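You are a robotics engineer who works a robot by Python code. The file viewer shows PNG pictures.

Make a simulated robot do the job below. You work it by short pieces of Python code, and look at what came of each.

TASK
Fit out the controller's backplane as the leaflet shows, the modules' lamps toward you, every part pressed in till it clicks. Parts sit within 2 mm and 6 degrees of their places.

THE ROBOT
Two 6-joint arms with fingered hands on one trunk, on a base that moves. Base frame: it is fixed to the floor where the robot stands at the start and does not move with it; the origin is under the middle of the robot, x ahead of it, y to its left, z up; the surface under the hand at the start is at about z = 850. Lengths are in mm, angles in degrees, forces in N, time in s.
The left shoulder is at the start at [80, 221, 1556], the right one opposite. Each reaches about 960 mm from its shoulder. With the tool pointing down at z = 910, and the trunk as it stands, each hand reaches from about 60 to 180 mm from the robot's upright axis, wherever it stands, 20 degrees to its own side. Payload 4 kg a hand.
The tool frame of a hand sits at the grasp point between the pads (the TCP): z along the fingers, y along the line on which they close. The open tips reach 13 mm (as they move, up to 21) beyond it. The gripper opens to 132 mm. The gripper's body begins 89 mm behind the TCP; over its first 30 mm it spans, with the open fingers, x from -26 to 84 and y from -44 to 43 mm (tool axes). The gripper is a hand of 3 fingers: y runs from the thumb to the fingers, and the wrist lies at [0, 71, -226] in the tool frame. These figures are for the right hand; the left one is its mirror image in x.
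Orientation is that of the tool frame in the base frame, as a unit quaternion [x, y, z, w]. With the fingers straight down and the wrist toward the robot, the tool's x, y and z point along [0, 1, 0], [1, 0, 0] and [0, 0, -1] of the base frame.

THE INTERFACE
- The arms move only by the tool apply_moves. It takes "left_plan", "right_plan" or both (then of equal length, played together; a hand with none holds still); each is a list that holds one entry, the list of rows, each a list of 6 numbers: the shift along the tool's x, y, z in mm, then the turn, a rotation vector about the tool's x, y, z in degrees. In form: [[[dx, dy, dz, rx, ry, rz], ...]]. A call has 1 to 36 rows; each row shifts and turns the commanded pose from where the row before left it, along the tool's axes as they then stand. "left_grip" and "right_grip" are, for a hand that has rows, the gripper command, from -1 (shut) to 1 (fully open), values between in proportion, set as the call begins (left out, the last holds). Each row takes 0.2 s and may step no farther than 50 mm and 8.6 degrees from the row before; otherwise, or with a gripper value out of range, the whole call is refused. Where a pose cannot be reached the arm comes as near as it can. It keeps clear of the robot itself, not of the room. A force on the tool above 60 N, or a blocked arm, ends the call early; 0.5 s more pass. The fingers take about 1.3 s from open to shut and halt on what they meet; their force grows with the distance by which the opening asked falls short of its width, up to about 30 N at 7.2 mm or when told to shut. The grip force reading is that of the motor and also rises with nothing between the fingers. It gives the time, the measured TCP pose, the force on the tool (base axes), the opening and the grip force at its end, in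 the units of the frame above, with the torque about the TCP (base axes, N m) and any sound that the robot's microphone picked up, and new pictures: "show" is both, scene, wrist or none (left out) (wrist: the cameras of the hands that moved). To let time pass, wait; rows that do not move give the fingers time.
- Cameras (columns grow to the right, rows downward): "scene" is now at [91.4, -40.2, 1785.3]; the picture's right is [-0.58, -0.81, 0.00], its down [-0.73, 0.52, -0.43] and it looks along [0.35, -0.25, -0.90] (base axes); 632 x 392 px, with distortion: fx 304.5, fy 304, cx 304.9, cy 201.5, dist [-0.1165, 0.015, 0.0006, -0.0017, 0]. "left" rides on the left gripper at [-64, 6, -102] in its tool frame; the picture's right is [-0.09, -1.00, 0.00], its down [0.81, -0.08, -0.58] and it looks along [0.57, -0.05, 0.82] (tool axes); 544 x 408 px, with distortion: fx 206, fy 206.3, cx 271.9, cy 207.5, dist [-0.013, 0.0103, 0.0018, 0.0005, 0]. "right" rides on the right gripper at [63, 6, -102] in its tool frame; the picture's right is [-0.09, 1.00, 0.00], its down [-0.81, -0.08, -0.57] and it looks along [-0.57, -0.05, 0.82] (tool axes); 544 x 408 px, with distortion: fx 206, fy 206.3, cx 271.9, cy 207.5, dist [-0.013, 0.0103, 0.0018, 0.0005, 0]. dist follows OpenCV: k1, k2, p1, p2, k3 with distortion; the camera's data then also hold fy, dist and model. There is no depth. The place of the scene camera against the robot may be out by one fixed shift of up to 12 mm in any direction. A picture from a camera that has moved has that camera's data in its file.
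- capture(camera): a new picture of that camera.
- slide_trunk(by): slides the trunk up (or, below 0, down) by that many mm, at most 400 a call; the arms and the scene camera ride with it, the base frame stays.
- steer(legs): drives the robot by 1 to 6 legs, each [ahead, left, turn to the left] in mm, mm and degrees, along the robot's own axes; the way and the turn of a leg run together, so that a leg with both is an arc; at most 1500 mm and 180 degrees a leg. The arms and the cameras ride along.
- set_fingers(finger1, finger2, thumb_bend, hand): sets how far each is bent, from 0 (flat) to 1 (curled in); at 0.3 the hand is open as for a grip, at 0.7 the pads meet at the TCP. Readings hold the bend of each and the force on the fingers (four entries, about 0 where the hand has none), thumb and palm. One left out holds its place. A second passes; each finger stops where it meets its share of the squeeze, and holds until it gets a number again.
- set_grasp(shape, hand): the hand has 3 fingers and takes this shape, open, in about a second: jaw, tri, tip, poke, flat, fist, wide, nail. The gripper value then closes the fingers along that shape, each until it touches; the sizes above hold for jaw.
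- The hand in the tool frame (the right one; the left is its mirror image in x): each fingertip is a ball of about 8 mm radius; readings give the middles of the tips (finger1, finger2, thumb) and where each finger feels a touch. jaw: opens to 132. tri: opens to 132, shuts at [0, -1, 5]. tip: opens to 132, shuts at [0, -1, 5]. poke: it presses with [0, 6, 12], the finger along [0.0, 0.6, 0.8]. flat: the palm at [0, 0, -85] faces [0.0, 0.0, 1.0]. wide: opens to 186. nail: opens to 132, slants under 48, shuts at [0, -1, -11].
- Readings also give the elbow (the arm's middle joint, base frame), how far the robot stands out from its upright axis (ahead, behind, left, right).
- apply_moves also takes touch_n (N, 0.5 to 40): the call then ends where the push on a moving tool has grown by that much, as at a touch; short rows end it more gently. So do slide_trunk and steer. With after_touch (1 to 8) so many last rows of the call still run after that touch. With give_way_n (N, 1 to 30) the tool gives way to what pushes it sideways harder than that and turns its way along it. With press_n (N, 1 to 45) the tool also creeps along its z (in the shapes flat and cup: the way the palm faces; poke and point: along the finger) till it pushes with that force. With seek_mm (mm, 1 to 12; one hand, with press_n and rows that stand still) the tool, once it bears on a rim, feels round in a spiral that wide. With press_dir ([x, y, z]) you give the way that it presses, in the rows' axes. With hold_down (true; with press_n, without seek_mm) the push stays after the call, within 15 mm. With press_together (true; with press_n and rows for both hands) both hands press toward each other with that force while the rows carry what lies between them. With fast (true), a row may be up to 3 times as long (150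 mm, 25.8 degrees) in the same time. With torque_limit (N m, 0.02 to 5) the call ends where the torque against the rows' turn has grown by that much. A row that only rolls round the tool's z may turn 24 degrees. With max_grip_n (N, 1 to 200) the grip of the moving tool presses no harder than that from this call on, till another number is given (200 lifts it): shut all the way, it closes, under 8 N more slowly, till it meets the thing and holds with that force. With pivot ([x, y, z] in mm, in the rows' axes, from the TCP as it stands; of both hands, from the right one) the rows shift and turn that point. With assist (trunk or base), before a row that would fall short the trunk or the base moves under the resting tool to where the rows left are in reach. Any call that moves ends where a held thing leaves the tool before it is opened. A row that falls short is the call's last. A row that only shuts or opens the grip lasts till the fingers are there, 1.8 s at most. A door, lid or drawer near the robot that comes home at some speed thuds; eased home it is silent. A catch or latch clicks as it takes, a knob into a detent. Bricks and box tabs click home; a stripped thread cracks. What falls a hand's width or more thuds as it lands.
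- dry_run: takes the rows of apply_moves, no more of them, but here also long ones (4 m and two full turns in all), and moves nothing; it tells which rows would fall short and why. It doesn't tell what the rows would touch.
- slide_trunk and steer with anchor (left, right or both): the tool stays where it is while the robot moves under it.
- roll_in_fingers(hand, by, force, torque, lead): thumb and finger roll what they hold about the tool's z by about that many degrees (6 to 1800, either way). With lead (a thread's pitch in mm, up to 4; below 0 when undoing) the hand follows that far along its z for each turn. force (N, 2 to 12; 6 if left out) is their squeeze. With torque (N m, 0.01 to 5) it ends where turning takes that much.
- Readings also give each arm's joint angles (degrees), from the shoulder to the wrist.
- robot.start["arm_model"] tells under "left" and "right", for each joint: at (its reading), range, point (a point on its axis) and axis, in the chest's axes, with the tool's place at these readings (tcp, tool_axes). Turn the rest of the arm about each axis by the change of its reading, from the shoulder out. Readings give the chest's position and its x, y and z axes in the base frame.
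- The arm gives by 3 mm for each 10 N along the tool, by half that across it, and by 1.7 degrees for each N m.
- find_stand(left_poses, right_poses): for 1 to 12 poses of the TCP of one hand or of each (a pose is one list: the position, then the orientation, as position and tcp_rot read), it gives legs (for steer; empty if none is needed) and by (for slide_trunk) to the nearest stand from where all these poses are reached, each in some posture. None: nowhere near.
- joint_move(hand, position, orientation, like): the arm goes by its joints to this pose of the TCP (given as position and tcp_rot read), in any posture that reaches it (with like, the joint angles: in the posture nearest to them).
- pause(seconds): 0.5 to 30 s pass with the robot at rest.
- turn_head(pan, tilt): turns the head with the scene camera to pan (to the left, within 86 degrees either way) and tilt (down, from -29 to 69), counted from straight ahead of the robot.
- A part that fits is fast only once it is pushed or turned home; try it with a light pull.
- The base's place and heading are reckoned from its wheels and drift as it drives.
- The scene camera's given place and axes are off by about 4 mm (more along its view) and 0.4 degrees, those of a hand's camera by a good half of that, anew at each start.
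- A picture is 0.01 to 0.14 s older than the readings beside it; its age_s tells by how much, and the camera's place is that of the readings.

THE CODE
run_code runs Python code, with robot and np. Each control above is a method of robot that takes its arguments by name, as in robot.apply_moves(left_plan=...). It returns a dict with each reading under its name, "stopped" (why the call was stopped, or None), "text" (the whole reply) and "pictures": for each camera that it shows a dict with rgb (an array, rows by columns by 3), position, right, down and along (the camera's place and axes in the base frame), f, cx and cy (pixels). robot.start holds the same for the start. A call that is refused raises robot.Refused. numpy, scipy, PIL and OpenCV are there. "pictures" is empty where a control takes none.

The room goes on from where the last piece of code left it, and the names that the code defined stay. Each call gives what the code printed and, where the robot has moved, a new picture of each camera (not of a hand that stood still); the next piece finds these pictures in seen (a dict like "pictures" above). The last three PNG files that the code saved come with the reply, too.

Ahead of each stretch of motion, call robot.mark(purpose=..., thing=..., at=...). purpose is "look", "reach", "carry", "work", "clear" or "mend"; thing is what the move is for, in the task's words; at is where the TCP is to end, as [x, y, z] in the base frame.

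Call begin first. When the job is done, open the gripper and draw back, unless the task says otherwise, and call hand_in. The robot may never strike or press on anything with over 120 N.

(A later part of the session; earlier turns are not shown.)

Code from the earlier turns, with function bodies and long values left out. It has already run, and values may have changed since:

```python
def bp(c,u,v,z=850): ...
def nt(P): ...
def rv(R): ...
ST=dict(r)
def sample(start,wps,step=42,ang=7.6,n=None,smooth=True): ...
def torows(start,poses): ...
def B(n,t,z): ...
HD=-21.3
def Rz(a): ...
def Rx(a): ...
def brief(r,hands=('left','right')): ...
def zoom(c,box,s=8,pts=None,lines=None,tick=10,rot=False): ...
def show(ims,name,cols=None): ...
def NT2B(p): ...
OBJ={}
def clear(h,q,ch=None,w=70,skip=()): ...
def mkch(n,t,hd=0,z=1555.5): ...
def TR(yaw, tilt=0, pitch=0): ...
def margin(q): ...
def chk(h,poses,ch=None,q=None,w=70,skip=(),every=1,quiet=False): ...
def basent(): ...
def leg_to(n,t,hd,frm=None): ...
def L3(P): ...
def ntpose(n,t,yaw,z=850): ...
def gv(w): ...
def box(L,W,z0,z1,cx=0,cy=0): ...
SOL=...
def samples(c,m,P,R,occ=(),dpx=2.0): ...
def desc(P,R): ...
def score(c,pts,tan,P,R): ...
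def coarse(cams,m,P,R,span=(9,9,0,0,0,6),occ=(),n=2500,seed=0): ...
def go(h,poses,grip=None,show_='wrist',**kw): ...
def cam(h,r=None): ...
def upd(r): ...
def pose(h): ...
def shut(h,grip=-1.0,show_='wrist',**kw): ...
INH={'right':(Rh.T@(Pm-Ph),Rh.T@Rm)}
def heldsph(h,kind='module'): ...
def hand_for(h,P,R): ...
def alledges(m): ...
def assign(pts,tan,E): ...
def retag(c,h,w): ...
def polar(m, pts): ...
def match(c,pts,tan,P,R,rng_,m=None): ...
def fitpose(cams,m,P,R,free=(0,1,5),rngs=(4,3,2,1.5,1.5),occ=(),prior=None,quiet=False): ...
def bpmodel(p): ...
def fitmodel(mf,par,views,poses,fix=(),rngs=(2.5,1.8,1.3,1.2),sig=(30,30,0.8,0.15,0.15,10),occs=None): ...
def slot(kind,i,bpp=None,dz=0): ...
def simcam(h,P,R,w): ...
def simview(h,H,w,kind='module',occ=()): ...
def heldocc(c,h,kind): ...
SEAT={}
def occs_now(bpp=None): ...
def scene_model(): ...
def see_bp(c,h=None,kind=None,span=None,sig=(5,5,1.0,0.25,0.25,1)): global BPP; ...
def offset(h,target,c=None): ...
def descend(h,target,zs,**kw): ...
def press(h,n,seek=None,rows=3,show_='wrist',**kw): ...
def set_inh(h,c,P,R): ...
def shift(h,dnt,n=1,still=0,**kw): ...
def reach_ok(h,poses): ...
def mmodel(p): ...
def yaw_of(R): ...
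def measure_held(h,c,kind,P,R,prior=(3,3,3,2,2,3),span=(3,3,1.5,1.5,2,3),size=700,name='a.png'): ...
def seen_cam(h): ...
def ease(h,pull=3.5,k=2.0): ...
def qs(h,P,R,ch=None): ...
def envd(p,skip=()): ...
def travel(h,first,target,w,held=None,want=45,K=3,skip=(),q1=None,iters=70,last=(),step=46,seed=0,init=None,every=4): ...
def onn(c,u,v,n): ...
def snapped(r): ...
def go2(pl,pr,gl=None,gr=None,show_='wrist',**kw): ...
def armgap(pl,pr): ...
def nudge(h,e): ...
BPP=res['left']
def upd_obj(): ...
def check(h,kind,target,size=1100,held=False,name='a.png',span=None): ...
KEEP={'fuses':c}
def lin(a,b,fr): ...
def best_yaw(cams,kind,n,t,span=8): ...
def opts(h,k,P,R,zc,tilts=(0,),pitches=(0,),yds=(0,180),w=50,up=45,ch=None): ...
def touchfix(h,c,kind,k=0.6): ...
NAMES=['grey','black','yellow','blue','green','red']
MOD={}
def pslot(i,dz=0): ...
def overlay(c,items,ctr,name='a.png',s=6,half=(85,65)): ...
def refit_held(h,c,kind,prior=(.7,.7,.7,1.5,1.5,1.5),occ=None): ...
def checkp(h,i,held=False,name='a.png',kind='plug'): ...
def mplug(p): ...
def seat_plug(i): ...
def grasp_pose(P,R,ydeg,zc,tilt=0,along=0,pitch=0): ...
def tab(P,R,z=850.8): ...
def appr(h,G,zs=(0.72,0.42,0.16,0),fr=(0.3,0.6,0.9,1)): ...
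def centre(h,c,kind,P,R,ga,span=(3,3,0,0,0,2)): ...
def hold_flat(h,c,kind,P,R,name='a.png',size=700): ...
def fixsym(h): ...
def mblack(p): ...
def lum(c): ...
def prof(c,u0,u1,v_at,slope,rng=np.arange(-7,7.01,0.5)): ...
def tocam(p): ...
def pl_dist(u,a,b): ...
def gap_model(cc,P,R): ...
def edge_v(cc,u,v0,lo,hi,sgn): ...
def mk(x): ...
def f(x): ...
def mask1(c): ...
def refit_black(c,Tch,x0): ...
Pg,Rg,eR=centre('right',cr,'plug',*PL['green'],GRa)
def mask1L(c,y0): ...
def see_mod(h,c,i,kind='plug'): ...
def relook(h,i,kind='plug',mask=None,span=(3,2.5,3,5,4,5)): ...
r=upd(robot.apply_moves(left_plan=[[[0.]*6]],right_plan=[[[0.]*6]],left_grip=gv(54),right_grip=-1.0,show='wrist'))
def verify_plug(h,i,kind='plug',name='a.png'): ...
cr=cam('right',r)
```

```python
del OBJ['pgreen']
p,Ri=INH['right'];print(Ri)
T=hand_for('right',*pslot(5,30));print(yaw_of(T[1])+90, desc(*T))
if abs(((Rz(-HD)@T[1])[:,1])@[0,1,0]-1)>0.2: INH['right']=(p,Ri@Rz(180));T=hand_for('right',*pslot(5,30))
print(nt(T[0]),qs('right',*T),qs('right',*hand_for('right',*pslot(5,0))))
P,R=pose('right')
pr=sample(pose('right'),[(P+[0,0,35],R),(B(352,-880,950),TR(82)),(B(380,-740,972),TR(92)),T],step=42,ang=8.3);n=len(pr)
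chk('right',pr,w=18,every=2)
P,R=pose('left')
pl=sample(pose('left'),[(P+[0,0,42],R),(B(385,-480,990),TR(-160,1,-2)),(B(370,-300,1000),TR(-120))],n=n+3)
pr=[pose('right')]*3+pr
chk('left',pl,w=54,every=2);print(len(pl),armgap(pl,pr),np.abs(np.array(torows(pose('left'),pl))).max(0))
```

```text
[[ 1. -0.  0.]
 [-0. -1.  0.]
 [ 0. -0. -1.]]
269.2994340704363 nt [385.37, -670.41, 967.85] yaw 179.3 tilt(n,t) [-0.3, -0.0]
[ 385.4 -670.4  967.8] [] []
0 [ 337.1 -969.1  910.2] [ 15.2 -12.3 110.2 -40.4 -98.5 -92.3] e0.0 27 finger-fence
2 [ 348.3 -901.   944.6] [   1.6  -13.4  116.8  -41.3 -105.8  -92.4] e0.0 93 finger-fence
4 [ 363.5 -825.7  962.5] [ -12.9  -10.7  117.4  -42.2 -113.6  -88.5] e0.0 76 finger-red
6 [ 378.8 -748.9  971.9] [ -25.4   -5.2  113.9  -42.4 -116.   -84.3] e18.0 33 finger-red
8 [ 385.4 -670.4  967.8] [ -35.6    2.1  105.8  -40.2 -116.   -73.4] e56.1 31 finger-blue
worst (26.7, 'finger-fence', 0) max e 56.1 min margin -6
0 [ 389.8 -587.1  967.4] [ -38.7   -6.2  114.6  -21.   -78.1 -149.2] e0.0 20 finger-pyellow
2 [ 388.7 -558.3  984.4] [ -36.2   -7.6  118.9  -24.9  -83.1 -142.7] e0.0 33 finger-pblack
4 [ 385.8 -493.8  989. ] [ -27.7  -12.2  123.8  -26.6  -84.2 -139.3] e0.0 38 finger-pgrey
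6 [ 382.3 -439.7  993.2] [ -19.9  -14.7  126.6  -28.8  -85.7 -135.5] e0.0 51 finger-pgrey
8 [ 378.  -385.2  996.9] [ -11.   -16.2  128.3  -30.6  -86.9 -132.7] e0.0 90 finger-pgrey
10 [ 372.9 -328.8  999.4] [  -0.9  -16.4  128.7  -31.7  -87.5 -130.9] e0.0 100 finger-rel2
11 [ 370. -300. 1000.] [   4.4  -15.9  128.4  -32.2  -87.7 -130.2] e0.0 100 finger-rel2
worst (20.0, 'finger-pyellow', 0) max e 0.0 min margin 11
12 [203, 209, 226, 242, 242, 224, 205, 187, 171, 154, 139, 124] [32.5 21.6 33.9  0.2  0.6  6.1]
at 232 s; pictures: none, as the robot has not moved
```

```python
for st,z in (((50,-340,0),1500),((50,-340,0),1450),((60,-320,0),1500),((50,-370,0),1500)):
    ch=mkch(*st,z=z);print('stand',st,z)
    def show_q(nm,h,P,R,w=40,skip=()):
        q=qs(h,P,R,ch);print('  ',nm,[(a.round().tolist(),'%.0f %s'%clear(h,a,ch,w,skip)) for a in q])
    show_q('green ins','right',*hand_for('right',*pslot(5,0)),w=18,skip=('green',))
    show_q('green up','right',*hand_for('right',*pslot(5,45)),w=18,skip=('green',))
    for i in (4,6): show_q('L plug ins %d'%i,'left',pslot(i)[0]+[0,0,20],TR(165),skip=NAMES)
    show_q('L relay1','left',slot('r',1)[0]+[0,0,32],TR(165),skip=NAMES)
    for yaw,tilt,pitch in ((165,0,0),(165,-20,0),(195,-20,0),(-90,0,-20),(-90,0,-35),(90,0,20),(90,0,35)): show_q('blue %d %d %d'%(yaw,tilt,pitch),'left',B(750,-209,870),TR(yaw,tilt,pitch))
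    for yaw in (-109,-79,71,101,176,-4): show_q('rel1 %d'%yaw,'left',B(727,-116,880),TR(yaw),skip=('rel1',))
    show_q('plate','left',B(240,-77,868),TR(-82),w=60)
    for t in (290,200,90): show_q('sweep %d'%t,'left',B(757,t,1078),TR(180,70,0),w=50)
```

```text
stand (50, -340, 0) 1500
   green ins [([8.0, -19.0, 120.0, -40.0, -94.0, -103.0], '2 finger-red')]
   green up [([8.0, -18.0, 127.0, -40.0, -100.0, -108.0], '45 finger-blue')]
   L plug ins 4 [([-69.0, 23.0, 72.0, -33.0, -72.0, -122.0], '6 finger-pyellow')]
   L plug ins 6 [([-72.0, 38.0, 47.0, -36.0, -66.0, -113.0], '47 finger-bpl')]
   L relay1 [([-76.0, -4.0, 100.0, -35.0, -77.0, -117.0], '7 finger-bpl')]
   blue 165 0 0 [([-7.0, 30.0, 49.0, 8.0, -40.0, 168.0], '-28 fore-board')]
   blue 165 -20 0 [([0.0, 36.0, 36.0, 39.0, -42.0, 149.0], '-6 finger-wall')]
   blue 195 -20 0 [([-3.0, 26.0, 54.0, 4.0, -36.0, -157.0], '-11 wrist-board')]
   blue -90 0 -20 []
   blue -90 0 -35 []
   blue 90 0 20 []
   blue 90 0 35 []
   rel1 -109 [([-6.0, 35.0, 42.0, -41.0, -72.0, -92.0], '-20 fore-board')]
   rel1 -79 []
   rel1 71 []
   rel1 101 [([7.0, 39.0, 36.0, 41.0, -76.0, 83.0], '-6 cam-wall')]
   rel1 176 [([1.0, 23.0, 62.0, 5.0, -45.0, 173.0], '20 finger-wall')]
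   rel1 -4 []
   plate [([-13.0, -40.0, 120.0, -37.0, -95.0, -68.0], '30 finger-table')]
   sweep 290 []
   sweep 200 []
   sweep 90 []
stand (50, -340, 0) 1450
   green ins [([8.0, -18.0, 128.0, -40.0, -101.0, -109.0], '2 finger-red')]
   green up [([8.0, -16.0, 134.0, -42.0, -107.0, -115.0], '45 finger-blue')]
   L plug ins 4 [([-69.0, 23.0, 80.0, -32.0, -79.0, -126.0], '6 finger-pyellow')]
   L plug ins 6 [([-72.0, 37.0, 58.0, -34.0, -73.0, -119.0], '47 finger-bpl')]
   L relay1 [([-76.0, -3.0, 108.0, -34.0, -84.0, -122.0], '7 finger-bpl')]
   blue 165 0 0 [([-7.0, 28.0, 61.0, 7.0, -50.0, 170.0], '-28 fore-board')]
   blue 165 -20 0 [([0.0, 32.0, 52.0, 33.0, -52.0, 159.0], '-6 finger-wall')]
   blue 195 -20 0 [([-3.0, 24.0, 65.0, 4.0, -46.0, -156.0], '-11 wrist-board')]
   blue -90 0 -20 [([-7.0, 46.0, 32.0, -20.0, -81.0, -79.0], '-17 fore-board')]
   blue -90 0 -35 [([-2.0, 45.0, 31.0, -5.0, -76.0, -87.0], '5 finger-rel1')]
   blue 90 0 20 []
   blue 90 0 35 []
   rel1 -109 [([-6.0, 32.0, 56.0, -39.0, -80.0, -99.0], '-21 fore-board')]
   rel1 -79 [([-6.0, 42.0, 39.0, -38.0, -94.0, -71.0], '-17 fore-board')]
   rel1 71 [([7.0, 45.0, 32.0, 36.0, -96.0, 62.0], '-7 cam-wall')]
   rel1 101 [([7.0, 35.0, 52.0, 40.0, -85.0, 91.0], '-6 cam-wall')]
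   rel1 176 []
   rel1 -4 []
   plate [([-13.0, -42.0, 129.0, -38.0, -101.0, -72.0], '29 finger-table')]
   sweep 290 [([20.0, 34.0, 61.0, -54.0, -35.0, 159.0], '-12 finger-wall')]
   sweep 200 [([11.0, 30.0, 68.0, -58.0, -44.0, 163.0], '-11 finger-wall')]
   sweep 90 [([-0.0, 28.0, 71.0, -63.0, -54.0, 169.0], '-12 finger-wall')]
stand (60, -320, 0) 1500
   green ins [([13.0, -20.0, 121.0, -39.0, -91.0, -107.0], '2 finger-red')]
   green up [([13.0, -19.0, 128.0, -39.0, -97.0, -112.0], '45 finger-blue')]
   L plug ins 4 [([-71.0, 25.0, 68.0, -34.0, -72.0, -119.0], '6 finger-pyellow')]
   L plug ins 6 [([-74.0, 43.0, 38.0, -38.0, -64.0, -110.0], '47 finger-bpl')]
   L relay1 [([-78.0, -1.0, 97.0, -36.0, -78.0, -115.0], '7 finger-bpl')]
   blue 165 0 0 [([-9.0, 29.0, 51.0, 5.0, -41.0, 172.0], '-27 fore-board')]
   blue 165 -20 0 [([-2.0, 33.0, 41.0, 36.0, -43.0, 154.0], '-6 finger-wall')]
   blue 195 -20 0 [([-6.0, 24.0, 56.0, 2.0, -37.0, -153.0], '-11 wrist-board')]
   blue -90 0 -20 []
   blue -90 0 -35 []
   blue 90 0 20 []
   blue 90 0 35 []
   rel1 -109 [([-8.0, 33.0, 46.0, -41.0, -75.0, -91.0], '-19 fore-board')]
   rel1 -79 []
   rel1 71 []
   rel1 101 [([5.0, 35.0, 43.0, 41.0, -77.0, 86.0], '-6 cam-wall')]
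   rel1 176 []
   rel1 -4 []
   plate [([-24.0, -41.0, 120.0, -34.0, -102.0, -59.0], '29 finger-table')]
   sweep 290 [([18.0, 32.0, 57.0, -64.0, -33.0, 171.0], '-12 finger-wall')]
   sweep 200 []
   sweep 90 []
stand (50, -370, 0) 1500
   green ins [([2.0, -20.0, 121.0, -41.0, -98.0, -98.0], '2 finger-red')]
   green up [([2.0, -19.0, 127.0, -42.0, -104.0, -103.0], '45 finger-blue')]
   L plug ins 4 [([-68.0, 18.0, 80.0, -32.0, -74.0, -124.0], '6 finger-pyellow')]
   L plug ins 6 [([-71.0, 32.0, 58.0, -35.0, -69.0, -117.0], '47 finger-bpl')]
   L relay1 [([-74.0, -8.0, 104.0, -35.0, -76.0, -118.0], '7 finger-bpl')]
   blue 165 0 0 [([-4.0, 30.0, 50.0, 11.0, -41.0, 163.0], '-30 fore-board')]
   blue 165 -20 0 [([4.0, 37.0, 35.0, 41.0, -44.0, 146.0], '-6 finger-wall')]
   blue 195 -20 0 [([-0.0, 26.0, 54.0, 8.0, -36.0, -162.0], '-10 wrist-board')]
   blue -90 0 -20 []
   blue -90 0 -35 []
   blue 90 0 20 []
   blue 90 0 35 []
   rel1 -109 [([-3.0, 34.0, 43.0, -41.0, -71.0, -94.0], '-22 fore-board')]
   rel1 -79 []
   rel1 71 []
   rel1 101 [([10.0, 40.0, 33.0, 41.0, -77.0, 80.0], '-6 cam-wall')]
   rel1 176 [([4.0, 24.0, 61.0, 8.0, -46.0, 168.0], '20 finger-wall')]
   rel1 -4 []
   plate [([2.0, -41.0, 120.0, -40.0, -86.0, -79.0], '30 finger-table')]
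   sweep 290 []
   sweep 200 []
   sweep 90 []
at 232 s; pictures: none, as the robot has not moved
```

```python
import time
from scipy.spatial.transform import Rotation as Rot
def pinch_pose(h,P,R,flip,zc,roll=0,pitch=0,L=32,f=2):
    # the thumb and one finger on the two end faces; roll leans the hand about the part's long axis toward tool +x
    sx=(12 if h=='left' else -12)*(1 if f==2 else -1);a=np.degrees(np.arcsin(sx/(L+11.)))
    Rt=TR(yaw_of(R)+flip,roll,pitch)@Rz(a)
    return P+R@[0,0,zc]-Rt@np.array([sx/2,0,3.8]),Rt
G=pinch_pose('left',*ntpose(0,0,0),180,15);print(yaw_of(G[1]@Rz(90)),nt(G[0]+G[1]@[12,20.6,4.5]),nt(G[0]+G[1]@[0,-20.6,3]))
def best(h,cands,ch,w,skip,wall=6):
    b=(-99,None)
    for nm,G in cands:
        for q in qs(h,*G,ch):
            cl=clear(h,q,ch,w,skip);v=min(cl[0]+(wall if 'wall' in cl[1] else 0),(margin(q)+5)*2.5,25)
            if v>b[0]: b=(round(v,1),nm,q.round().astype(int).tolist(),'%.0f %s'%cl)
    return b
def sweep_pose(t,n=758,yaw=168,tilt=72,pitch=0,z=853):
    Rt=TR(yaw,tilt,pitch);return B(n,t,z)-Rt@np.array([245,0,4.5]),Rt
OBJ['rel1']=(727,-116,86,28,22,37)
t0=time.time()
for st in ((55,-340,0),(55,-280,0),(55,-220,0),(55,-400,0)):
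  for z in (1460,1400):
    ch=mkch(*st,z=z);print('stand',st,z)
    Pb=ntpose(750,-209,0)
    print('  blue pinch',best('left',[((ro,pi),pinch_pose('left',*Pb,180,15.5,ro,pi)) for ro in (-10,-20,-30) for pi in (0,6)],ch,40,()))
    print('  blue width',best('left',[(ti,grasp_pose(*Pb,90,15.5,ti)) for ti in (12,18)],ch,32,()))
    Pr=ntpose(727,-116,86)
    print('  rel pinch',best('left',[((fl,ro),pinch_pose('left',*Pr,fl,28,ro,0,28)) for fl in (0,180) for ro in (-20,0,20)],ch,40,('rel1',)))
    print('  sweep',[best('left',[((y,ti),sweep_pose(t,758,y,ti)) for y in (170,160) for ti in (70,78)],ch,50,()) for t in (215,-30)])
    print('  ins4/6',[best('left',[(ro,pinch_pose('left',*pslot(i,30),0,15.5,ro)) for ro in (0,-20)],ch,32,NAMES)[:3] for i in (4,6)])
    print('  plate',best('left',[(0,(B(234,-78,868),TR(-82)))],ch,60,()),'green',best('right',[(0,hand_for('right',*pslot(5,40)))],ch,18,())[:3])
print(time.time()-t0)
```

```text
163.79530662329273 [-21.5  -0.  864.3] [ 21.5   0.  865.8]
stand (55, -340, 0) 1460
  blue pinch (9.7, (-20, 6), [1, 23, 62, 38, -43, 152], '4 finger-wall')
  blue width (14.5, 18, [-2, 26, 60, 42, -73, 77], '8 cam-wall')
  rel pinch (25, (0, 20), [8, 27, 63, 38, -93, 54], '34 cam-wall')
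  sweep [(-5.0, (170, 78), [19, 27, 69, -54, -25, 152], '-11 finger-wall'), (-11.1, (170, 70), [-3, 23, 78, -58, -49, 162], '-17 finger-wall')]
  ins4/6 [(12.8, 0, [-69, 22, 85, -31, -82, -129]), (25, 0, [-72, 35, 64, -33, -76, -123])]
  plate (25, 0, [-15, -43, 128, -37, -100, -69], '29 finger-table') green (25, 0, [8, -17, 132, -41, -105, -113])
stand (55, -340, 0) 1400
  blue pinch (9.7, (-20, 6), [1, 22, 73, 33, -52, 160], '4 finger-wall')
  blue width (14.5, 18, [-2, 25, 72, 40, -81, 84], '8 cam-wall')
  rel pinch (25, (0, 20), [8, 26, 73, 39, -101, 61], '34 cam-wall')
  sweep [(-5.0, (170, 78), [19, 28, 77, -41, -32, 138], '-11 finger-wall'), (-11.1, (170, 70), [-3, 25, 85, -52, -54, 153], '-17 finger-wall')]
  ins4/6 [(12.8, 0, [-69, 25, 91, -31, -89, -134]), (25, 0, [-72, 37, 71, -32, -84, -128])]
  plate (np.float64(15.7), 0, [-15, -45, 139, -39, -108, -75], '30 finger-table') green (np.float64(3.9), 0, [8, -13, 140, -44, -113, -121])
stand (55, -280, 0) 1460
  blue pinch (9.7, (-20, 6), [-5, 24, 61, 33, -39, 160], '4 finger-wall')
  blue width (14.5, 18, [-8, 27, 58, 41, -68, 82], '8 cam-wall')
  rel pinch (25, (0, 20), [1, 26, 64, 38, -89, 59], '34 cam-wall')
  sweep [(-5.0, (170, 78), [13, 24, 73, -58, -31, 157], '-11 finger-wall'), (-11.1, (170, 70), [-9, 24, 76, -62, -54, 167], '-17 finger-wall')]
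  ins4/6 [(12.8, 0, [-72, 32, 70, -32, -78, -125]), (25, 0, [-74, 49, 38, -36, -68, -115])]
  plate (-99, None) green (25, 0, [21, -15, 130, -38, -98, -122])
stand (55, -280, 0) 1400
  blue pinch (9.7, (-30, 6), [-2, 22, 70, 42, -47, 161], '4 finger-wall')
  blue width (14.5, 18, [-8, 26, 70, 38, -76, 89], '8 cam-wall')
  rel pinch (25, (0, 20), [1, 26, 75, 38, -97, 66], '34 cam-wall')
  sweep [(-5.0, (170, 78), [13, 25, 82, -47, -37, 143], '-11 finger-wall'), (-11.1, (170, 70), [-9, 26, 84, -57, -59, 158], '-17 finger-wall')]
  ins4/6 [(12.8, 0, [-72, 33, 77, -32, -86, -129]), (25, 0, [-74, 48, 50, -34, -77, -121])]
  plate (-99, None) green (np.float64(18.7), 0, [21, -10, 138, -39, -107, -130])
stand (55, -220, 0) 1460
  blue pinch (9.7, (-30, 6), [-8, 25, 55, 46, -34, 156], '4 finger-wall')
  blue width (14.5, 18, [-14, 30, 54, 39, -63, 86], '9 cam-wall')
  rel pinch (25, (0, 20), [-5, 26, 64, 38, -85, 64], '34 cam-wall')
  sweep [(-5.0, (170, 78), [6, 22, 76, -63, -37, 161], '-11 finger-wall'), (-11.1, (170, 70), [-16, 27, 73, -66, -59, 172], '-17 finger-wall')]
  ins4/6 [(12.8, 0, [-73, 44, 49, -34, -71, -118]), (25, -20, [-73, 45, 42, -36, -52, -102])]
  plate (-99, None) green (25, 0, [32, -10, 127, -33, -92, -131])
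stand (55, -220, 0) 1400
  blue pinch (np.float64(7.5), (-30, 6), [-8, 23, 68, 37, -42, 168], '4 finger-wall')
  blue width (14.5, 18, [-14, 28, 67, 37, -72, 93], '9 cam-wall')
  rel pinch (25, (0, 20), [-5, 26, 74, 38, -93, 71], '34 cam-wall')
  sweep [(-5.0, (170, 78), [6, 23, 84, -53, -42, 148], '-11 finger-wall'), (-11.1, (170, 70), [-16, 28, 81, -61, -63, 162], '-17 finger-wall')]
  ins4/6 [(12.8, 0, [-73, 44, 58, -33, -80, -124]), (25, -20, [-73, 44, 54, -32, -61, -109])]
  plate (-99, None) green (25, 0, [32, -6, 134, -34, -102, -137])
stand (55, -400, 0) 1460
  blue pinch (9.7, (-20, 6), [8, 24, 60, 43, -47, 144], '4 finger-wall')
  blue width (14.5, 18, [5, 27, 60, 43, -77, 72], '8 cam-wall')
  rel pinch (25, (0, 20), [14, 29, 59, 37, -95, 48], '34 cam-wall')
  sweep [(-5.0, (170, 78), [25, 31, 62, -50, -19, 149], '-11 finger-wall'), (-11.1, (170, 70), [4, 23, 78, -53, -43, 157], '-17 finger-wall')]
  ins4/6 [(12.8, 0, [-67, 14, 97, -30, -84, -134]), (25, 0, [-70, 25, 80, -32, -81, -128])]
  plate (25, 0, [18, -43, 128, -40, -80, -94], '30 finger-table') green (np.float64(4.8), 0, [-5, -18, 133, -44, -113, -103])
stand (55, -400, 0) 1400
  blue pinch (9.7, (-20, 6), [8, 23, 72, 37, -55, 153], '4 finger-wall')
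  blue width (14.5, 18, [5, 26, 71, 41, -85, 79], '8 cam-wall')
  rel pinch (25, (0, 20), [14, 28, 70, 38, -103, 55], '34 cam-wall')
  sweep [(-5.0, (170, 78), [25, 31, 71, -34, -27, 132], '-11 finger-wall'), (-11.1, (170, 70), [4, 25, 85, -46, -49, 148], '-17 finger-wall')]
  ins4/6 [(12.8, 0, [-67, 17, 103, -30, -92, -138]), (25, 0, [-70, 28, 87, -31, -88, -133])]
  plate (np.float64(16.0), 0, [18, -44, 139, -39, -87, -100], '30 finger-table') green (-99, None)
6.378107786178589
at 232 s; pictures: none, as the robot has not moved
```

```python
b=basent();print(b);dE=np.array([55,-350,0])-b;dE[2]=0
T=hand_for('right',*pslot(5,48));TRt=(T[0]-NT2B(dE),T[1])
P,R=pose('left')
pl=sample(pose('left'),[(P+[0,0,42],R),(B(385,-480,990),TR(-160,1,-2)),(B(350,-320,1000),TR(-118))],step=44,ang=8.2);n=len(pl)
P,R=pose('right')
pr=sample(pose('right'),[(P+[0,0,35],R),TRt],n=n)
chk('right',pr,w=18,quiet=True);chk('left',pl,w=54,quiet=True);print(n,armgap(pl,pr))
robot.mark(purpose='carry',thing='green plug',at=L3(hand_for('right',*pslot(5))[0]))
r=go2(pl,pr)
cl=cam('left',r);cr=cam('right',r);KEEP['leftD']=cl
print(r['right_touch'],r['right_finger forces'],r['stands out'],leg_to(55,-350,0))
```

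```text
[  -4.9 -600.2   -0.5]
worst (26.1, 'finger-fence', 2) max e 0.0 min margin 8
worst (25.2, 'finger-pyellow', 0) max e 0.0 min margin 9
10 [202, 209, 235, 263, 283, 299, 312, 309, 304, 298]
t 234.6 stopped: None
left pos [ 206.3 -424.3  999.3] F [-0.2  0.1  0.5] w 54.0 gf 0.0 q [  -0.2  -19.9  131.4  -34.4  -90.5 -124.4]
right pos [ -30.7 -976.8  985.4] F [ 0.   0.2 -0.7] w 14.6 gf 29.8 q [   5.9  -17.7  127.4  -40.9 -101.6 -106.9]
  > left joints allow a turn about the tool's z of: [40.0, -30.0]
  > right joints allow a turn about the tool's z of: [20.0, -50.0]
   left nt [ 346.6 -320.7  999.4] err [-3.4 -0.7 -0.6]
   right nt [ 326.  -920.7  985.3] err [ 0.6 -0.1 -0.6]
[[11.8, 9.2, 5.4], [-11.6, 8.6, 5.0], [0.0, -8.9, 2.6]] [15.5, 15.4, 0.0, 0.1, 30.9, 0.0] [397.0, 290.0, 351.0, 379.0] [58.91922573374198, 250.48100046252705, 0.5]
at 235 s; pictures: scene, right, left
```

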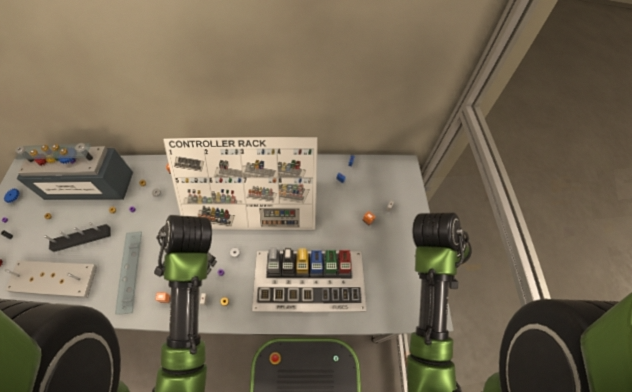

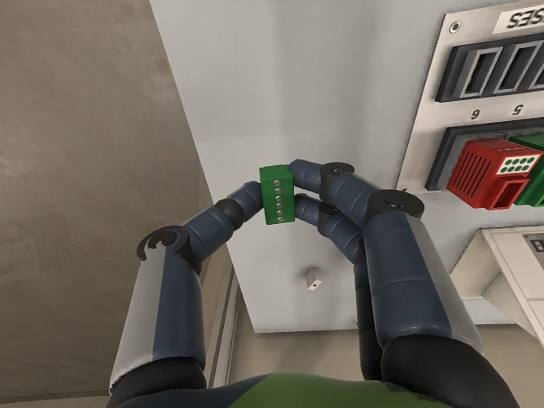

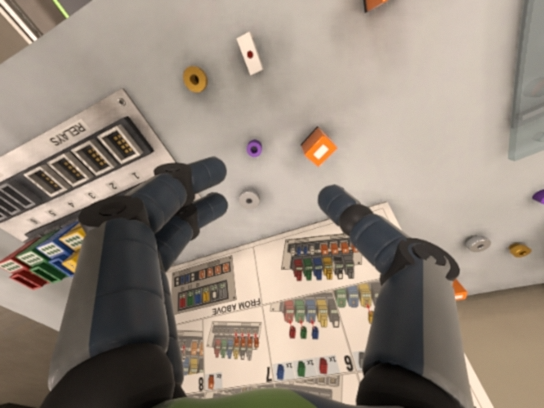

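```python
P,R=refit_held('right',cr,'plug',occ=());set_inh('right',cr,P,R)
r=upd(robot.steer(legs=[leg_to(55,-350,0)]));brief(r);print(basent(),r['stands out'])
def capt(h):
    rc=robot.capture(camera=h);return cam(h,dict(ST,pictures=rc['pictures']))
cr=capt('right');cl=capt('left');KEEP['leftE']=cl
see_bp(cr,'right','plug',span=(14,14,0,0,0,1.5));MOD.clear()
others=see_mod('right',cr,5);offset('right',pslot(5),cr);o=heldocc(cr,'right','plug')
overlay(cr,[('plug',o[1],o[2],occs_now(),(0,255,0)),(scene_model(),*BPP,others[:1],(255,0,255))],o[1]+[0,0,-10],s=5,half=(110,85))
```

```text
fit d [-0.19, 0.17, 0.23, 0.11, 0.56, -0.3] sd [0.35, 0.43, 0.52, 1.1, 0.96, 0.77] n 84 med|res| 0.19
  inh [-1.9  0.7 20.1]
t 236.6 stopped: None
left pos [ 351.8 -211.3  999.1] F [ 0.  -0.8 -0.9] w 54.0 gf 0.1 q [  -0.1  -19.8  131.3  -34.5  -90.5 -124.5]
right pos [ 117.  -765.2  984.1] F [ 0.7 -0.1  0.1] w 14.6 gf 30.0 q [   5.9  -17.8  127.4  -40.9 -101.6 -106.9]
[  55.4 -345.4    0.4] [397.0, 290.0, 348.0, 382.0]
fit d [0.05, 0.18, 0.85, 0.28, 0.0, 0.03] sd [0.05, 0.04, 0.08, 0.05, 0.06, 0.02] n 3354 med|res| 0.16
  bp nt [377.3, -611.37, 851.35] yaw -0.2 tilt(n,t) [0.0, -0.3]
fit d [0.05, 0.18, 0.85, 0.28, 0.0, 0.03] sd [0.05, 0.04, 0.08, 0.05, 0.06, 0.02] n 3354 med|res| 0.16
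  bp nt [377.3, -611.37, 851.35] yaw -0.2 tilt(n,t) [0.0, -0.3]
fit d [-0.06, -0.2, -0.02, 0.14, -0.02, -0.08] sd [0.28, 0.24, 0.29, 0.24, 0.27, 0.34] n 192 med|res| 0.09
  part - seat: d [-2.86, -2.85, 47.26] rot [0.65, 0.83, 0.14]
at 237 s; pictures: scene, right, left, a.png
```

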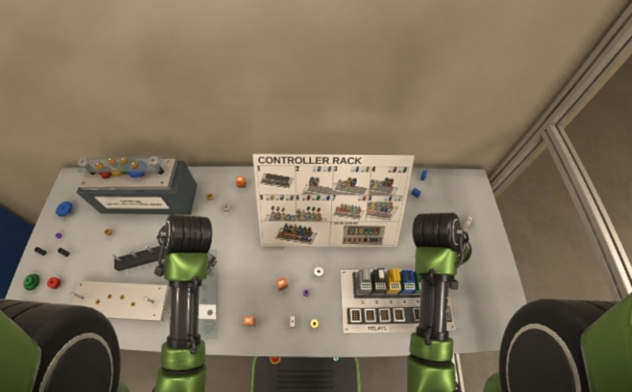

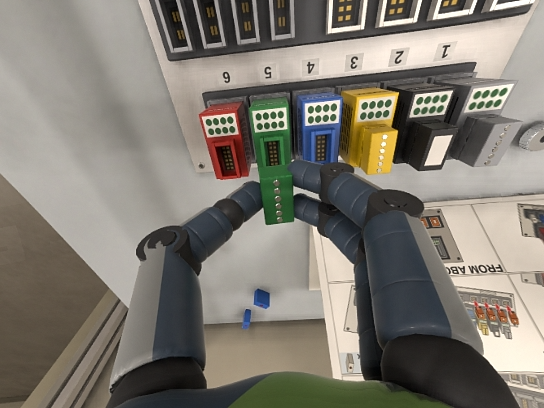

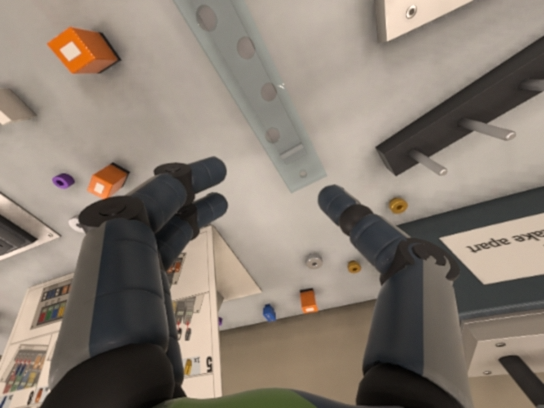

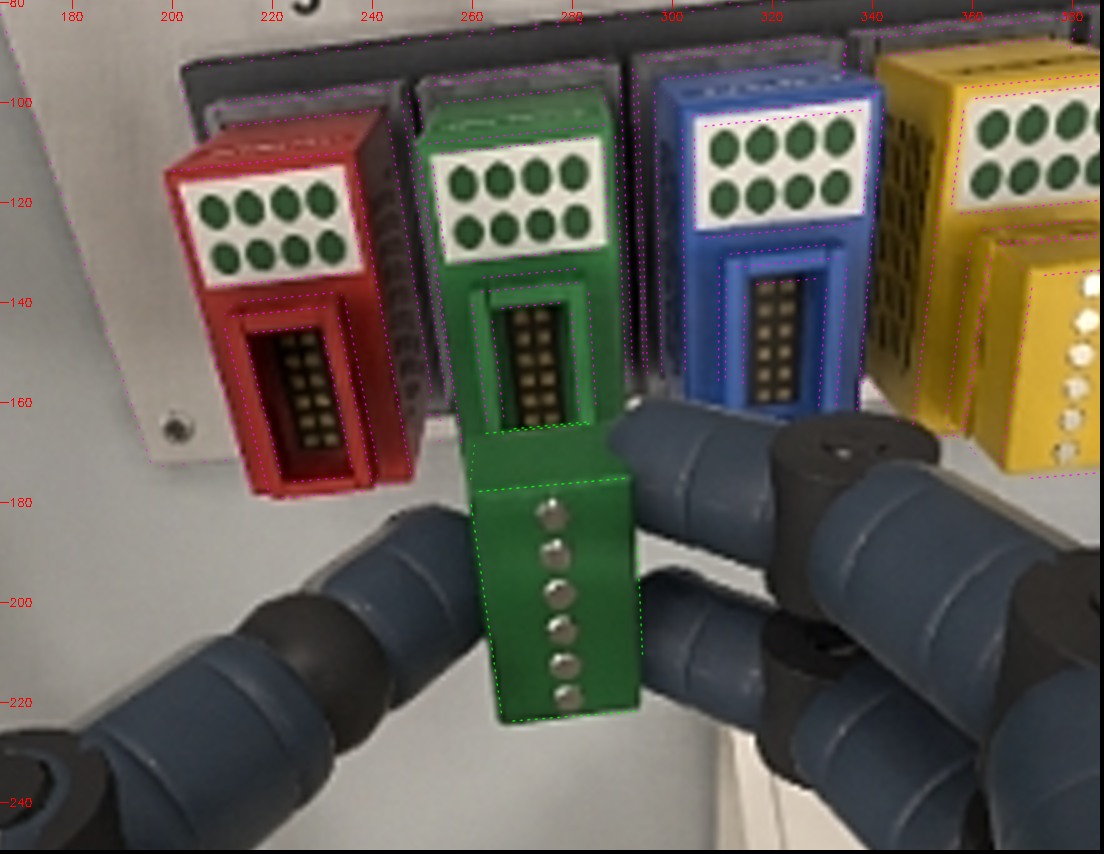

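```python
upd_obj();DR=np.array([-0.7,-0.9,0])
def audit(cams,names=None,held=()):
    Pb,Rb=BPP;out={}
    for nm,(k,p) in SEAT.items():
        if names and nm not in names: continue
        oc=list(held)+[(SOL[kk],Pb+Rb@pp,Rb) for n2,(kk,pp) in SEAT.items() if n2!=nm]+[(SOL['bp'],Pb,Rb)]
        kk='bplug' if nm=='pblack' else k
        if sum(len(samples(c,SOL[kk],Pb+Rb@p,Rb,oc)[0]) for c in cams)<25: continue
        P,R=coarse(cams,kk,Pb+Rb@p,Rb,(1.5,1.5,1.5,0,0,0),oc,n=300)
        P,R=fitpose(cams,kk,P,R,range(6),(1.5,1.2,1.2),oc,prior=(1,1,2,1.5,1.5,1.5),quiet=True);out[nm]=(P,R)
        print(nm,np.round(Rb.T@(P-Pb)-p,2),np.round(np.degrees(rv(Rb.T@R)),1))
    return out
A=audit([cr],held=[heldocc(cr,'right','plug')])
show([zoom(cr,(330,70,540,190),5)],'a.png')
```

```text
grey [ 0.1  0.6 -0.3] [0.1 0.4 0.3]
black [-0.   0.9 -0.3] [0.3 0.1 0.3]
yellow [ 0.   1.  -0.5] [ 0.4 -0.3  0.4]
blue [-0.6  0.3 -0.3] [ 0.1 -0.7  0.5]
green [ 0.6 -0.2 -1.3] [ 0.2 -0.4 -0.1]
red [ 0.4 -0.2 -0.1] [-0.3 -0.3  0.2]
pgrey [ 0.7  1.3 -1.4] [-0.5  0.2 -0.1]
pblack [ 0.6  1.5 -1.9] [-0.2  0.6  0.2]
pyellow [-1.2 -0.2  0.6] [-0.2 -0.5  1.8]
at 237 s; pictures: a.png
```

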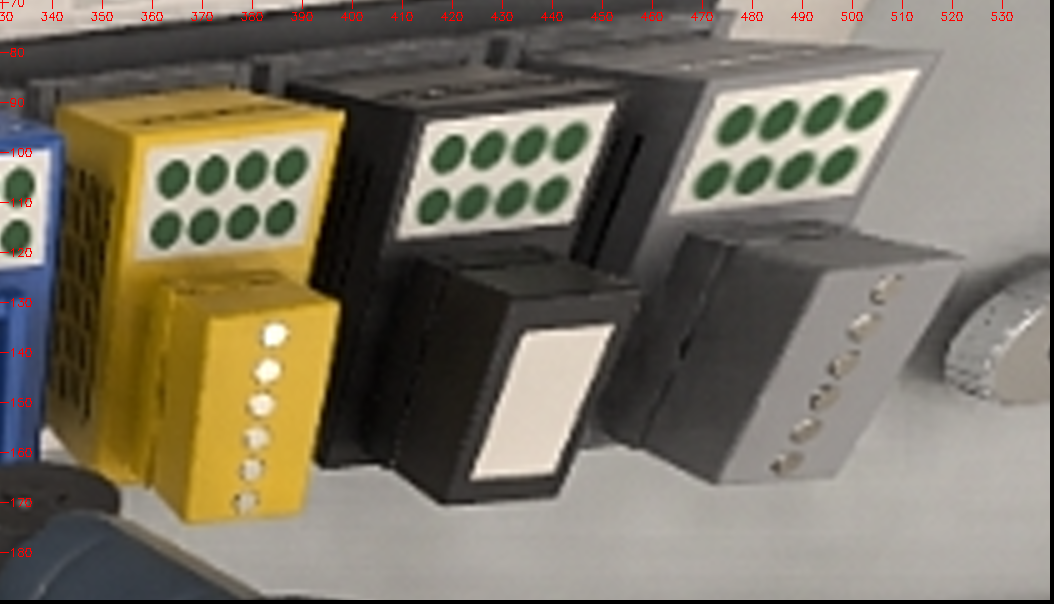

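```python
def checkp(h,i,held=False,name='a.png',kind='plug',prior=(.7,.7,.7,1.5,1.5,1.5)):
    c=cam(h,r);P,R=refit_held(h,c,kind,prior)
    if held: set_inh(h,c,P,R)
    others=see_mod(h,c,i,kind);T=pslot(i);F=Rz(180);o=heldocc(c,h,kind)
    for nm,(a,b) in (('held',o[1:]),('seen',(P,R))): print('  ',nm,'- seat (n,t,z):',np.round(F@T[1].T@(a-T[0]),2).tolist(),np.round(F@np.degrees(rv(T[1].T@b)),2).tolist())
    if name: overlay(c,[(kind,o[1],o[2],occs_now(),(0,255,0)),('module',*MOD[i],others,(255,0,255))],o[1]+[0,0,8],name)
    return c
r=descend('right',pslot(5),[36,24,15,11.5])
c=checkp('right',5)
```

```text
t 238.7 stopped: None
right pos [ 115.7 -764.   950.5] F [0.7 0.1 0.1] w 14.5 gf 30.2 q [   7.1  -18.4  122.   -39.8  -97.1 -104.4]
  > right joints allow a turn about the tool's z of: [20.0, -40.0]
  nt [ 385.2 -669.6  950. ] err [0.8 3.5 1. ] rot err [-0.28, 0.28, 0.15]
fit d [0.08, 0.1, 0.18, 0.01, 0.51, 0.12] sd [0.33, 0.48, 0.5, 1.15, 0.66, 1.18] n 83 med|res| 0.07
fit d [0.03, 0.14, 0.74, 0.25, -0.04, 0.03] sd [0.04, 0.04, 0.06, 0.04, 0.05, 0.02] n 3393 med|res| 0.17
  bp nt [376.96, -610.08, 851.24] yaw -0.2 tilt(n,t) [-0.0, -0.3]
fit d [-0.01, -0.18, 0.06, 0.1, 0.02, 0.08] sd [0.28, 0.24, 0.28, 0.25, 0.27, 0.37] n 168 med|res| 0.18
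   held - seat (n,t,z): [1.02, 2.02, 12.5] [-0.21, 0.29, -0.02]
   seen - seat (n,t,z): [0.94, 1.93, 12.68] [-0.22, -0.22, 0.1]
at 239 s; pictures: scene, right, a.png
```

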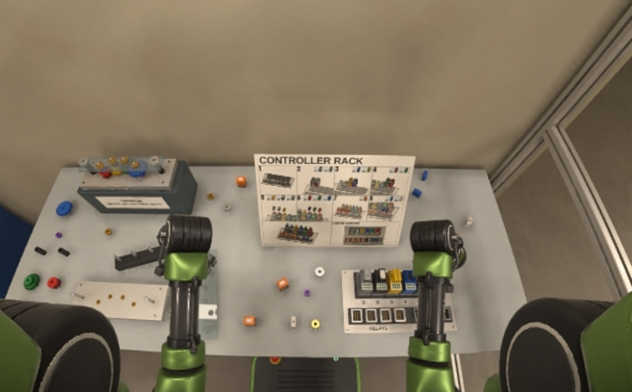

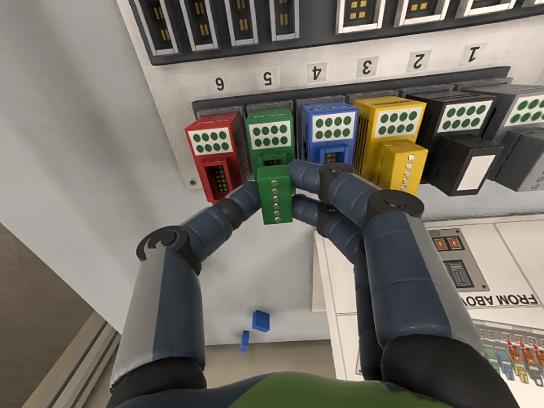

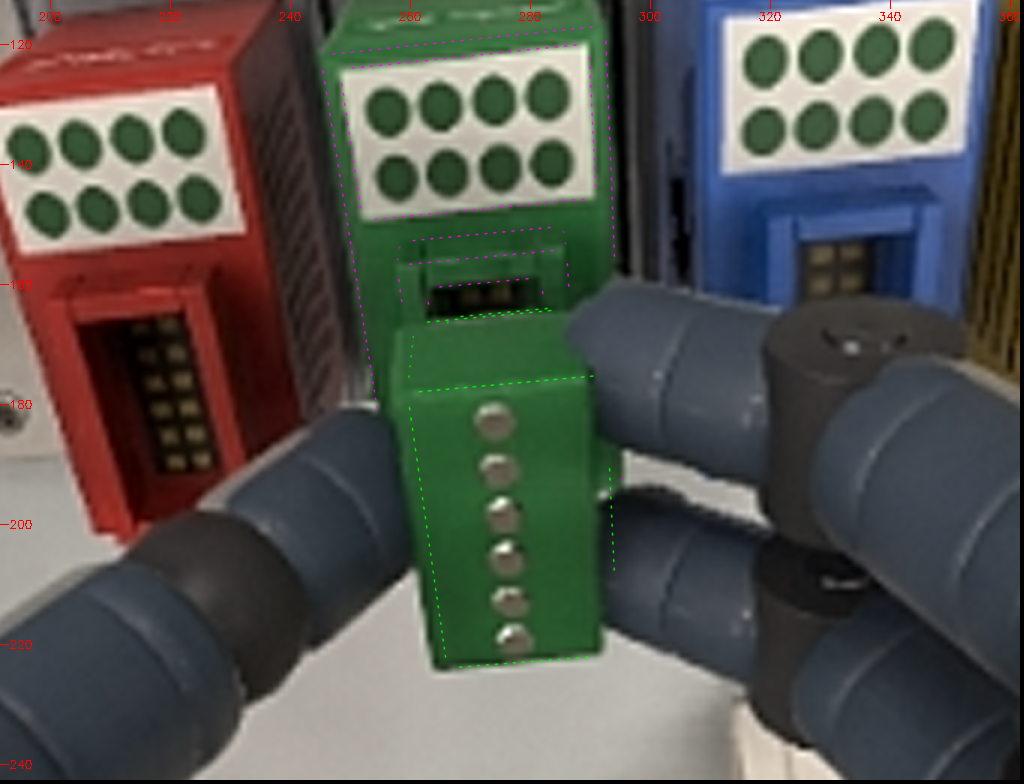

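```python
def refit_held(h,c,kind,prior=(.7,.7,.7,1.5,1.5,1.5),occ=None):
    o=heldocc(c,h,kind);occ=occs_now() if occ is None else occ;m=SOL[kind];Rh=c['tcp'][1]
    best=None
    for dy in np.arange(-3,3.1,0.5):
        for dv in (-1.2,-0.6,0,0.6,1.2):
            P=o[1]+Rh[:,1]*dy+np.array(c['down'])*dv;s=score(c,*samples(c,m,P,o[2],occ,2.5),P,o[2])
            if best is None or s>best[0]: best=(s,P,dy,dv)
    print('  held shift',best[2:])
    return fitpose([c],kind,best[1],o[2],free=range(6),rngs=(2,1.5,1.2,1.2),prior=prior,occ=occ)
c=checkp('right',5,held=True);print(r['right_touch'])
```

```text
held shift (np.float64(-1.5), 0)
fit d [0.06, 0.12, 0.19, 0.27, 0.53, 0.08] sd [0.32, 0.41, 0.48, 1.06, 0.64, 0.67] n 86 med|res| 0.13
  inh [-1.9 -0.9 19.9]
fit d [0.03, 0.14, 0.74, 0.25, -0.04, 0.03] sd [0.04, 0.04, 0.06, 0.04, 0.05, 0.02] n 3391 med|res| 0.17
  bp nt [376.96, -610.08, 851.24] yaw -0.2 tilt(n,t) [-0.0, -0.2]
fit d [-0.02, -0.19, 0.06, 0.1, 0.02, 0.08] sd [0.28, 0.24, 0.28, 0.25, 0.27, 0.37] n 168 med|res| 0.18
   held - seat (n,t,z): [0.95, 0.4, 12.69] [-0.48, -0.24, 0.07]
   seen - seat (n,t,z): [0.95, 0.4, 12.69] [-0.48, -0.24, 0.07]
[[12.5, 8.3, 4.2], [-11.1, 8.4, 5.4], [0.8, -10.4, 3.5]]
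at 239 s; pictures: a.png
```

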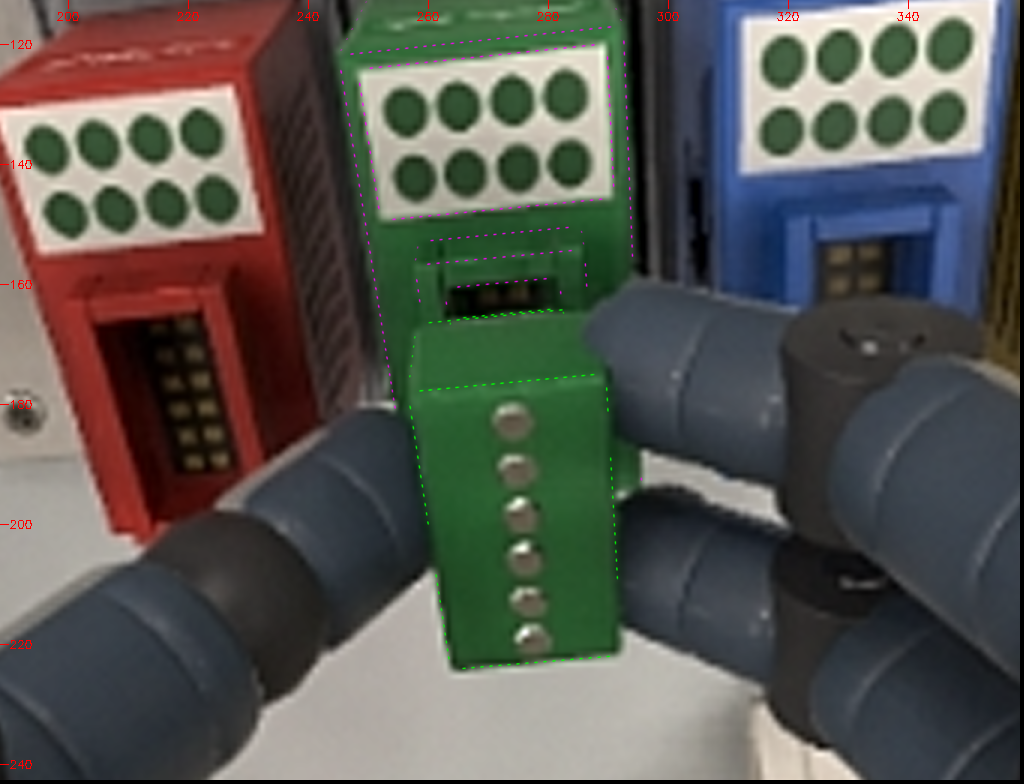

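```python
def sink(h,T,zs,gain=0.75,**kw):
    P,R=pose(h);p,Ri=INH[h];d=T[1].T@(P+R@p-T[0]);res=d[:2]*(1-gain)
    return go(h,[hand_for(h,T[0]+T[1]@[res[0],res[1],z],T[1]) for z in zs],**kw)
r=sink('right',pslot(5),[11.6,10.3,9,7.5,6,4.5,3,1.5,0],touch_n=5)
c=checkp('right',5,held=True);d,a=offset('right',pslot(5),c)
if d[2]<6.4:
    robot.mark(purpose='work',thing='green plug',at=L3(hand_for('right',*pslot(5))[0]))
    r=press('right',20,rows=6);print(snapped(r));c=checkp('right',5,held=True)
```

```text
t 241.2 stopped: stopped in row 9 (right hand): the force on the tool changed by as much as was asked; the commanded pose now lies on the row's line, as far along as the tool got
right pos [ 116.  -764.6  939.7] F [ 0.7 -0.1 -0.6] w 14.6 gf 29.8 q [   7.6  -18.6  120.8  -39.1  -95.9 -103.9]
  > right joints allow a turn about the tool's z of: [30.0, -40.0]
  > stopped in row 9 (right hand): the force on the tool changed by as much as was asked; the commanded pose now lies on the row's line, as far along as the tool got
  nt [ 386.  -669.8  940.6] err [1.3 0.1 3.2] rot err [0.0, -0.18, -0.02]
  held shift (np.float64(0.0), 0)
fit d [-0.32, 0.23, 0.09, 0.19, 0.54, -0.04] sd [0.41, 0.41, 0.48, 1.05, 0.76, 0.7] n 77 med|res| 0.16
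  inh [-2.2 -1.1 19.8]
fit d [0.04, 0.09, 0.28, 0.27, -0.05, 0.04] sd [0.04, 0.04, 0.06, 0.04, 0.05, 0.02] n 3312 med|res| 0.17
  bp nt [377.96, -610.27, 850.78] yaw -0.2 tilt(n,t) [-0.0, -0.3]
fit d [-0.09, -0.09, 0.02, 0.05, 0.04, 0.12] sd [0.28, 0.24, 0.28, 0.25, 0.27, 0.38] n 168 med|res| 0.10
   held - seat (n,t,z): [1.1, 0.09, 3.84] [-0.17, -0.74, -0.04]
   seen - seat (n,t,z): [1.1, 0.09, 3.84] [-0.17, -0.74, -0.04]
  part - seat: d [-1.1, -0.09, 3.84] rot [0.17, 0.74, -0.04]
t 242.8 stopped: None
right pos [ 116.5 -764.2  934.3] F [ 2.2  0.6 17.5] w 15.3 gf 30.1 q [   7.8  -18.7  119.6  -39.1  -94.4 -103. ]
  > right joints allow a turn about the tool's z of: [30.0, -40.0]
  > heard: snap
  moved [-0.3 -0.  -6.5] T [-0.01, -0.05, -0.05] [('left_mean force', [0.24, 0.26, 0.11]), ('right_mean force', [1.83, 1.37, 10.6])]
True
  held shift (np.float64(-0.5), 0.6)
fit d [-0.04, -0.04, 0.24, 0.1, 0.59, -0.34] sd [0.46, 0.41, 0.5, 1.06, 0.77, 0.62] n 72 med|res| 0.14
  inh [-2.7 -1.6 19.2]
fit d [-0.07, 0.16, 0.56, 0.33, 0.05, 0.04] sd [0.04, 0.03, 0.05, 0.04, 0.05, 0.02] n 3287 med|res| 0.17
  bp nt [377.5, -610.1, 851.06] yaw -0.2 tilt(n,t) [0.0, -0.3]
fit d [0.14, -0.2, 0.0, 0.12, 0.06, -0.04] sd [0.28, 0.24, 0.27, 0.25, 0.27, 0.36] n 169 med|res| 0.11
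   held - seat (n,t,z): [1.56, -0.44, -2.2] [-0.55, -1.77, -0.16]
   seen - seat (n,t,z): [1.56, -0.44, -2.2] [-0.55, -1.77, -0.16]
at 243 s; pictures: scene, right, a.png
```

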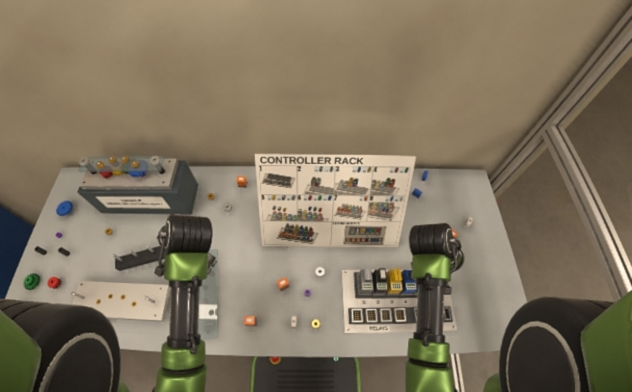

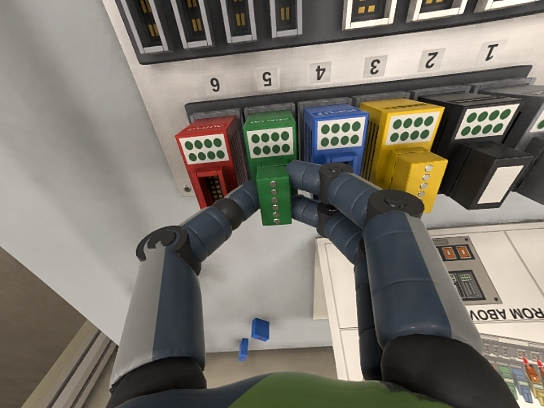

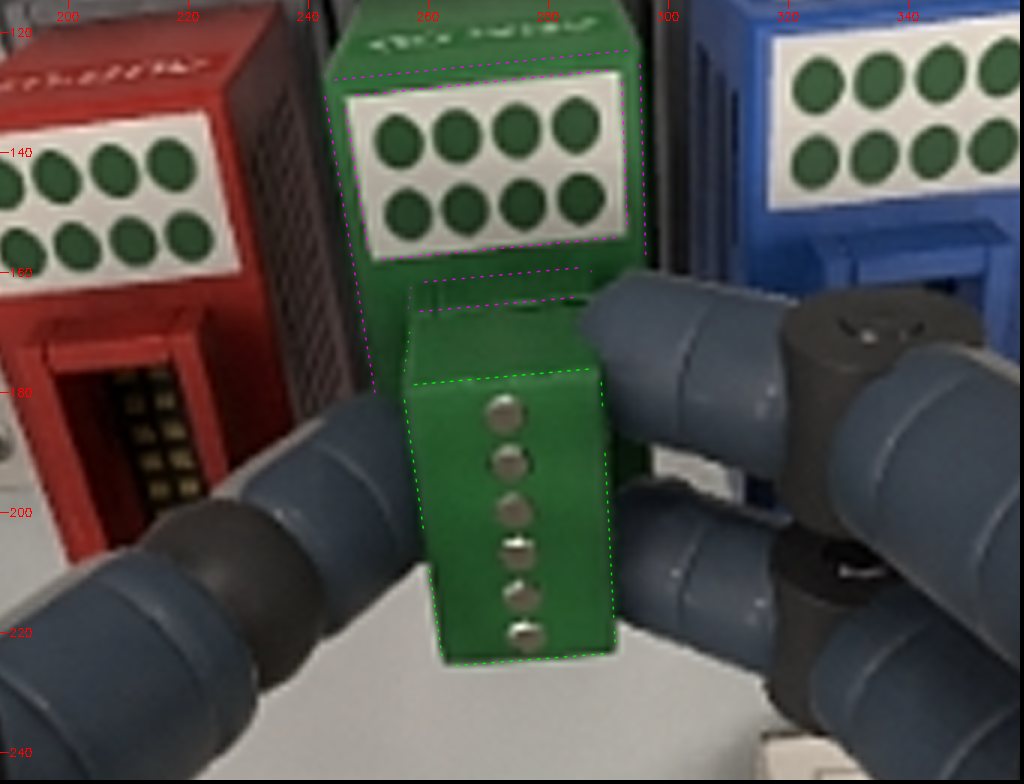

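```python
r2=ease('right',2.5,2.0)
robot.mark(purpose='clear',thing='green plug',at=L3(pose('right')[0]+[0,0,40]))
r=shut('right',gv(30))
SOL['plug']={'boxes':[box(31.5,17.55,7.6,23.2),box(26,12,0,7.6)],'rects':[]}
verify_plug('right',5);seat_plug(5)
cl=capt('left');print(nt(bp(cl,269,312,862)),nt(bp(cl,308,302,868)))
show([zoom(cl,(200,270,340,345),7),],'b.png')
```

```text
t 243.6 stopped: None
right pos [ 116.6 -764.   935.2] F [2.8 1.4 0.1] w 14.9 gf 30.3 q [   7.8  -18.7  120.   -39.   -94.9 -103.4]
  > right joints allow a turn about the tool's z of: [30.0, -40.0]
  nt [ 386.2 -669.5  935.2] err [ 0.5  0.4 -8.9] rot err [0.24, 0.15, 0.17]
t 244.7 stopped: None
right pos [ 114.4 -764.6  935.9] F [ 0.5  0.4 -0.3] w 29.9 gf 0.0 q [   7.9  -18.8  120.   -39.   -94.9 -103.5]
  > right joints allow a turn about the tool's z of: [30.0, -40.0]
  tips [[11.8, 22.0, 5.2], [-12.0, 22.8, 4.9], [-0.6, -23.4, 3.8]] ff [0.0, 0.0, 0.0, 0.0, 0.0, 0.0] T [0.0, 0.0, -0.04] nt [ 384.5 -670.9  936.2]
fit d [-0.09, 0.14, 0.86, 0.13, 0.17, -0.0] sd [0.04, 0.04, 0.08, 0.04, 0.06, 0.02] n 3405 med|res| 0.15
  bp nt [377.82, -610.18, 851.36] yaw -0.3 tilt(n,t) [0.2, -0.1]
plug against its seat:
fit d [0.34, 0.12, 0.59, -0.53, 0.94, -0.25] sd [0.41, 0.27, 0.53, 0.69, 0.65, 0.49] n 84 med|res| 0.14
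[ 755.2 -217.3  862. ] [ 738.6 -124.9  868. ]
at 245 s; pictures: scene, right, a.png, b.png
```

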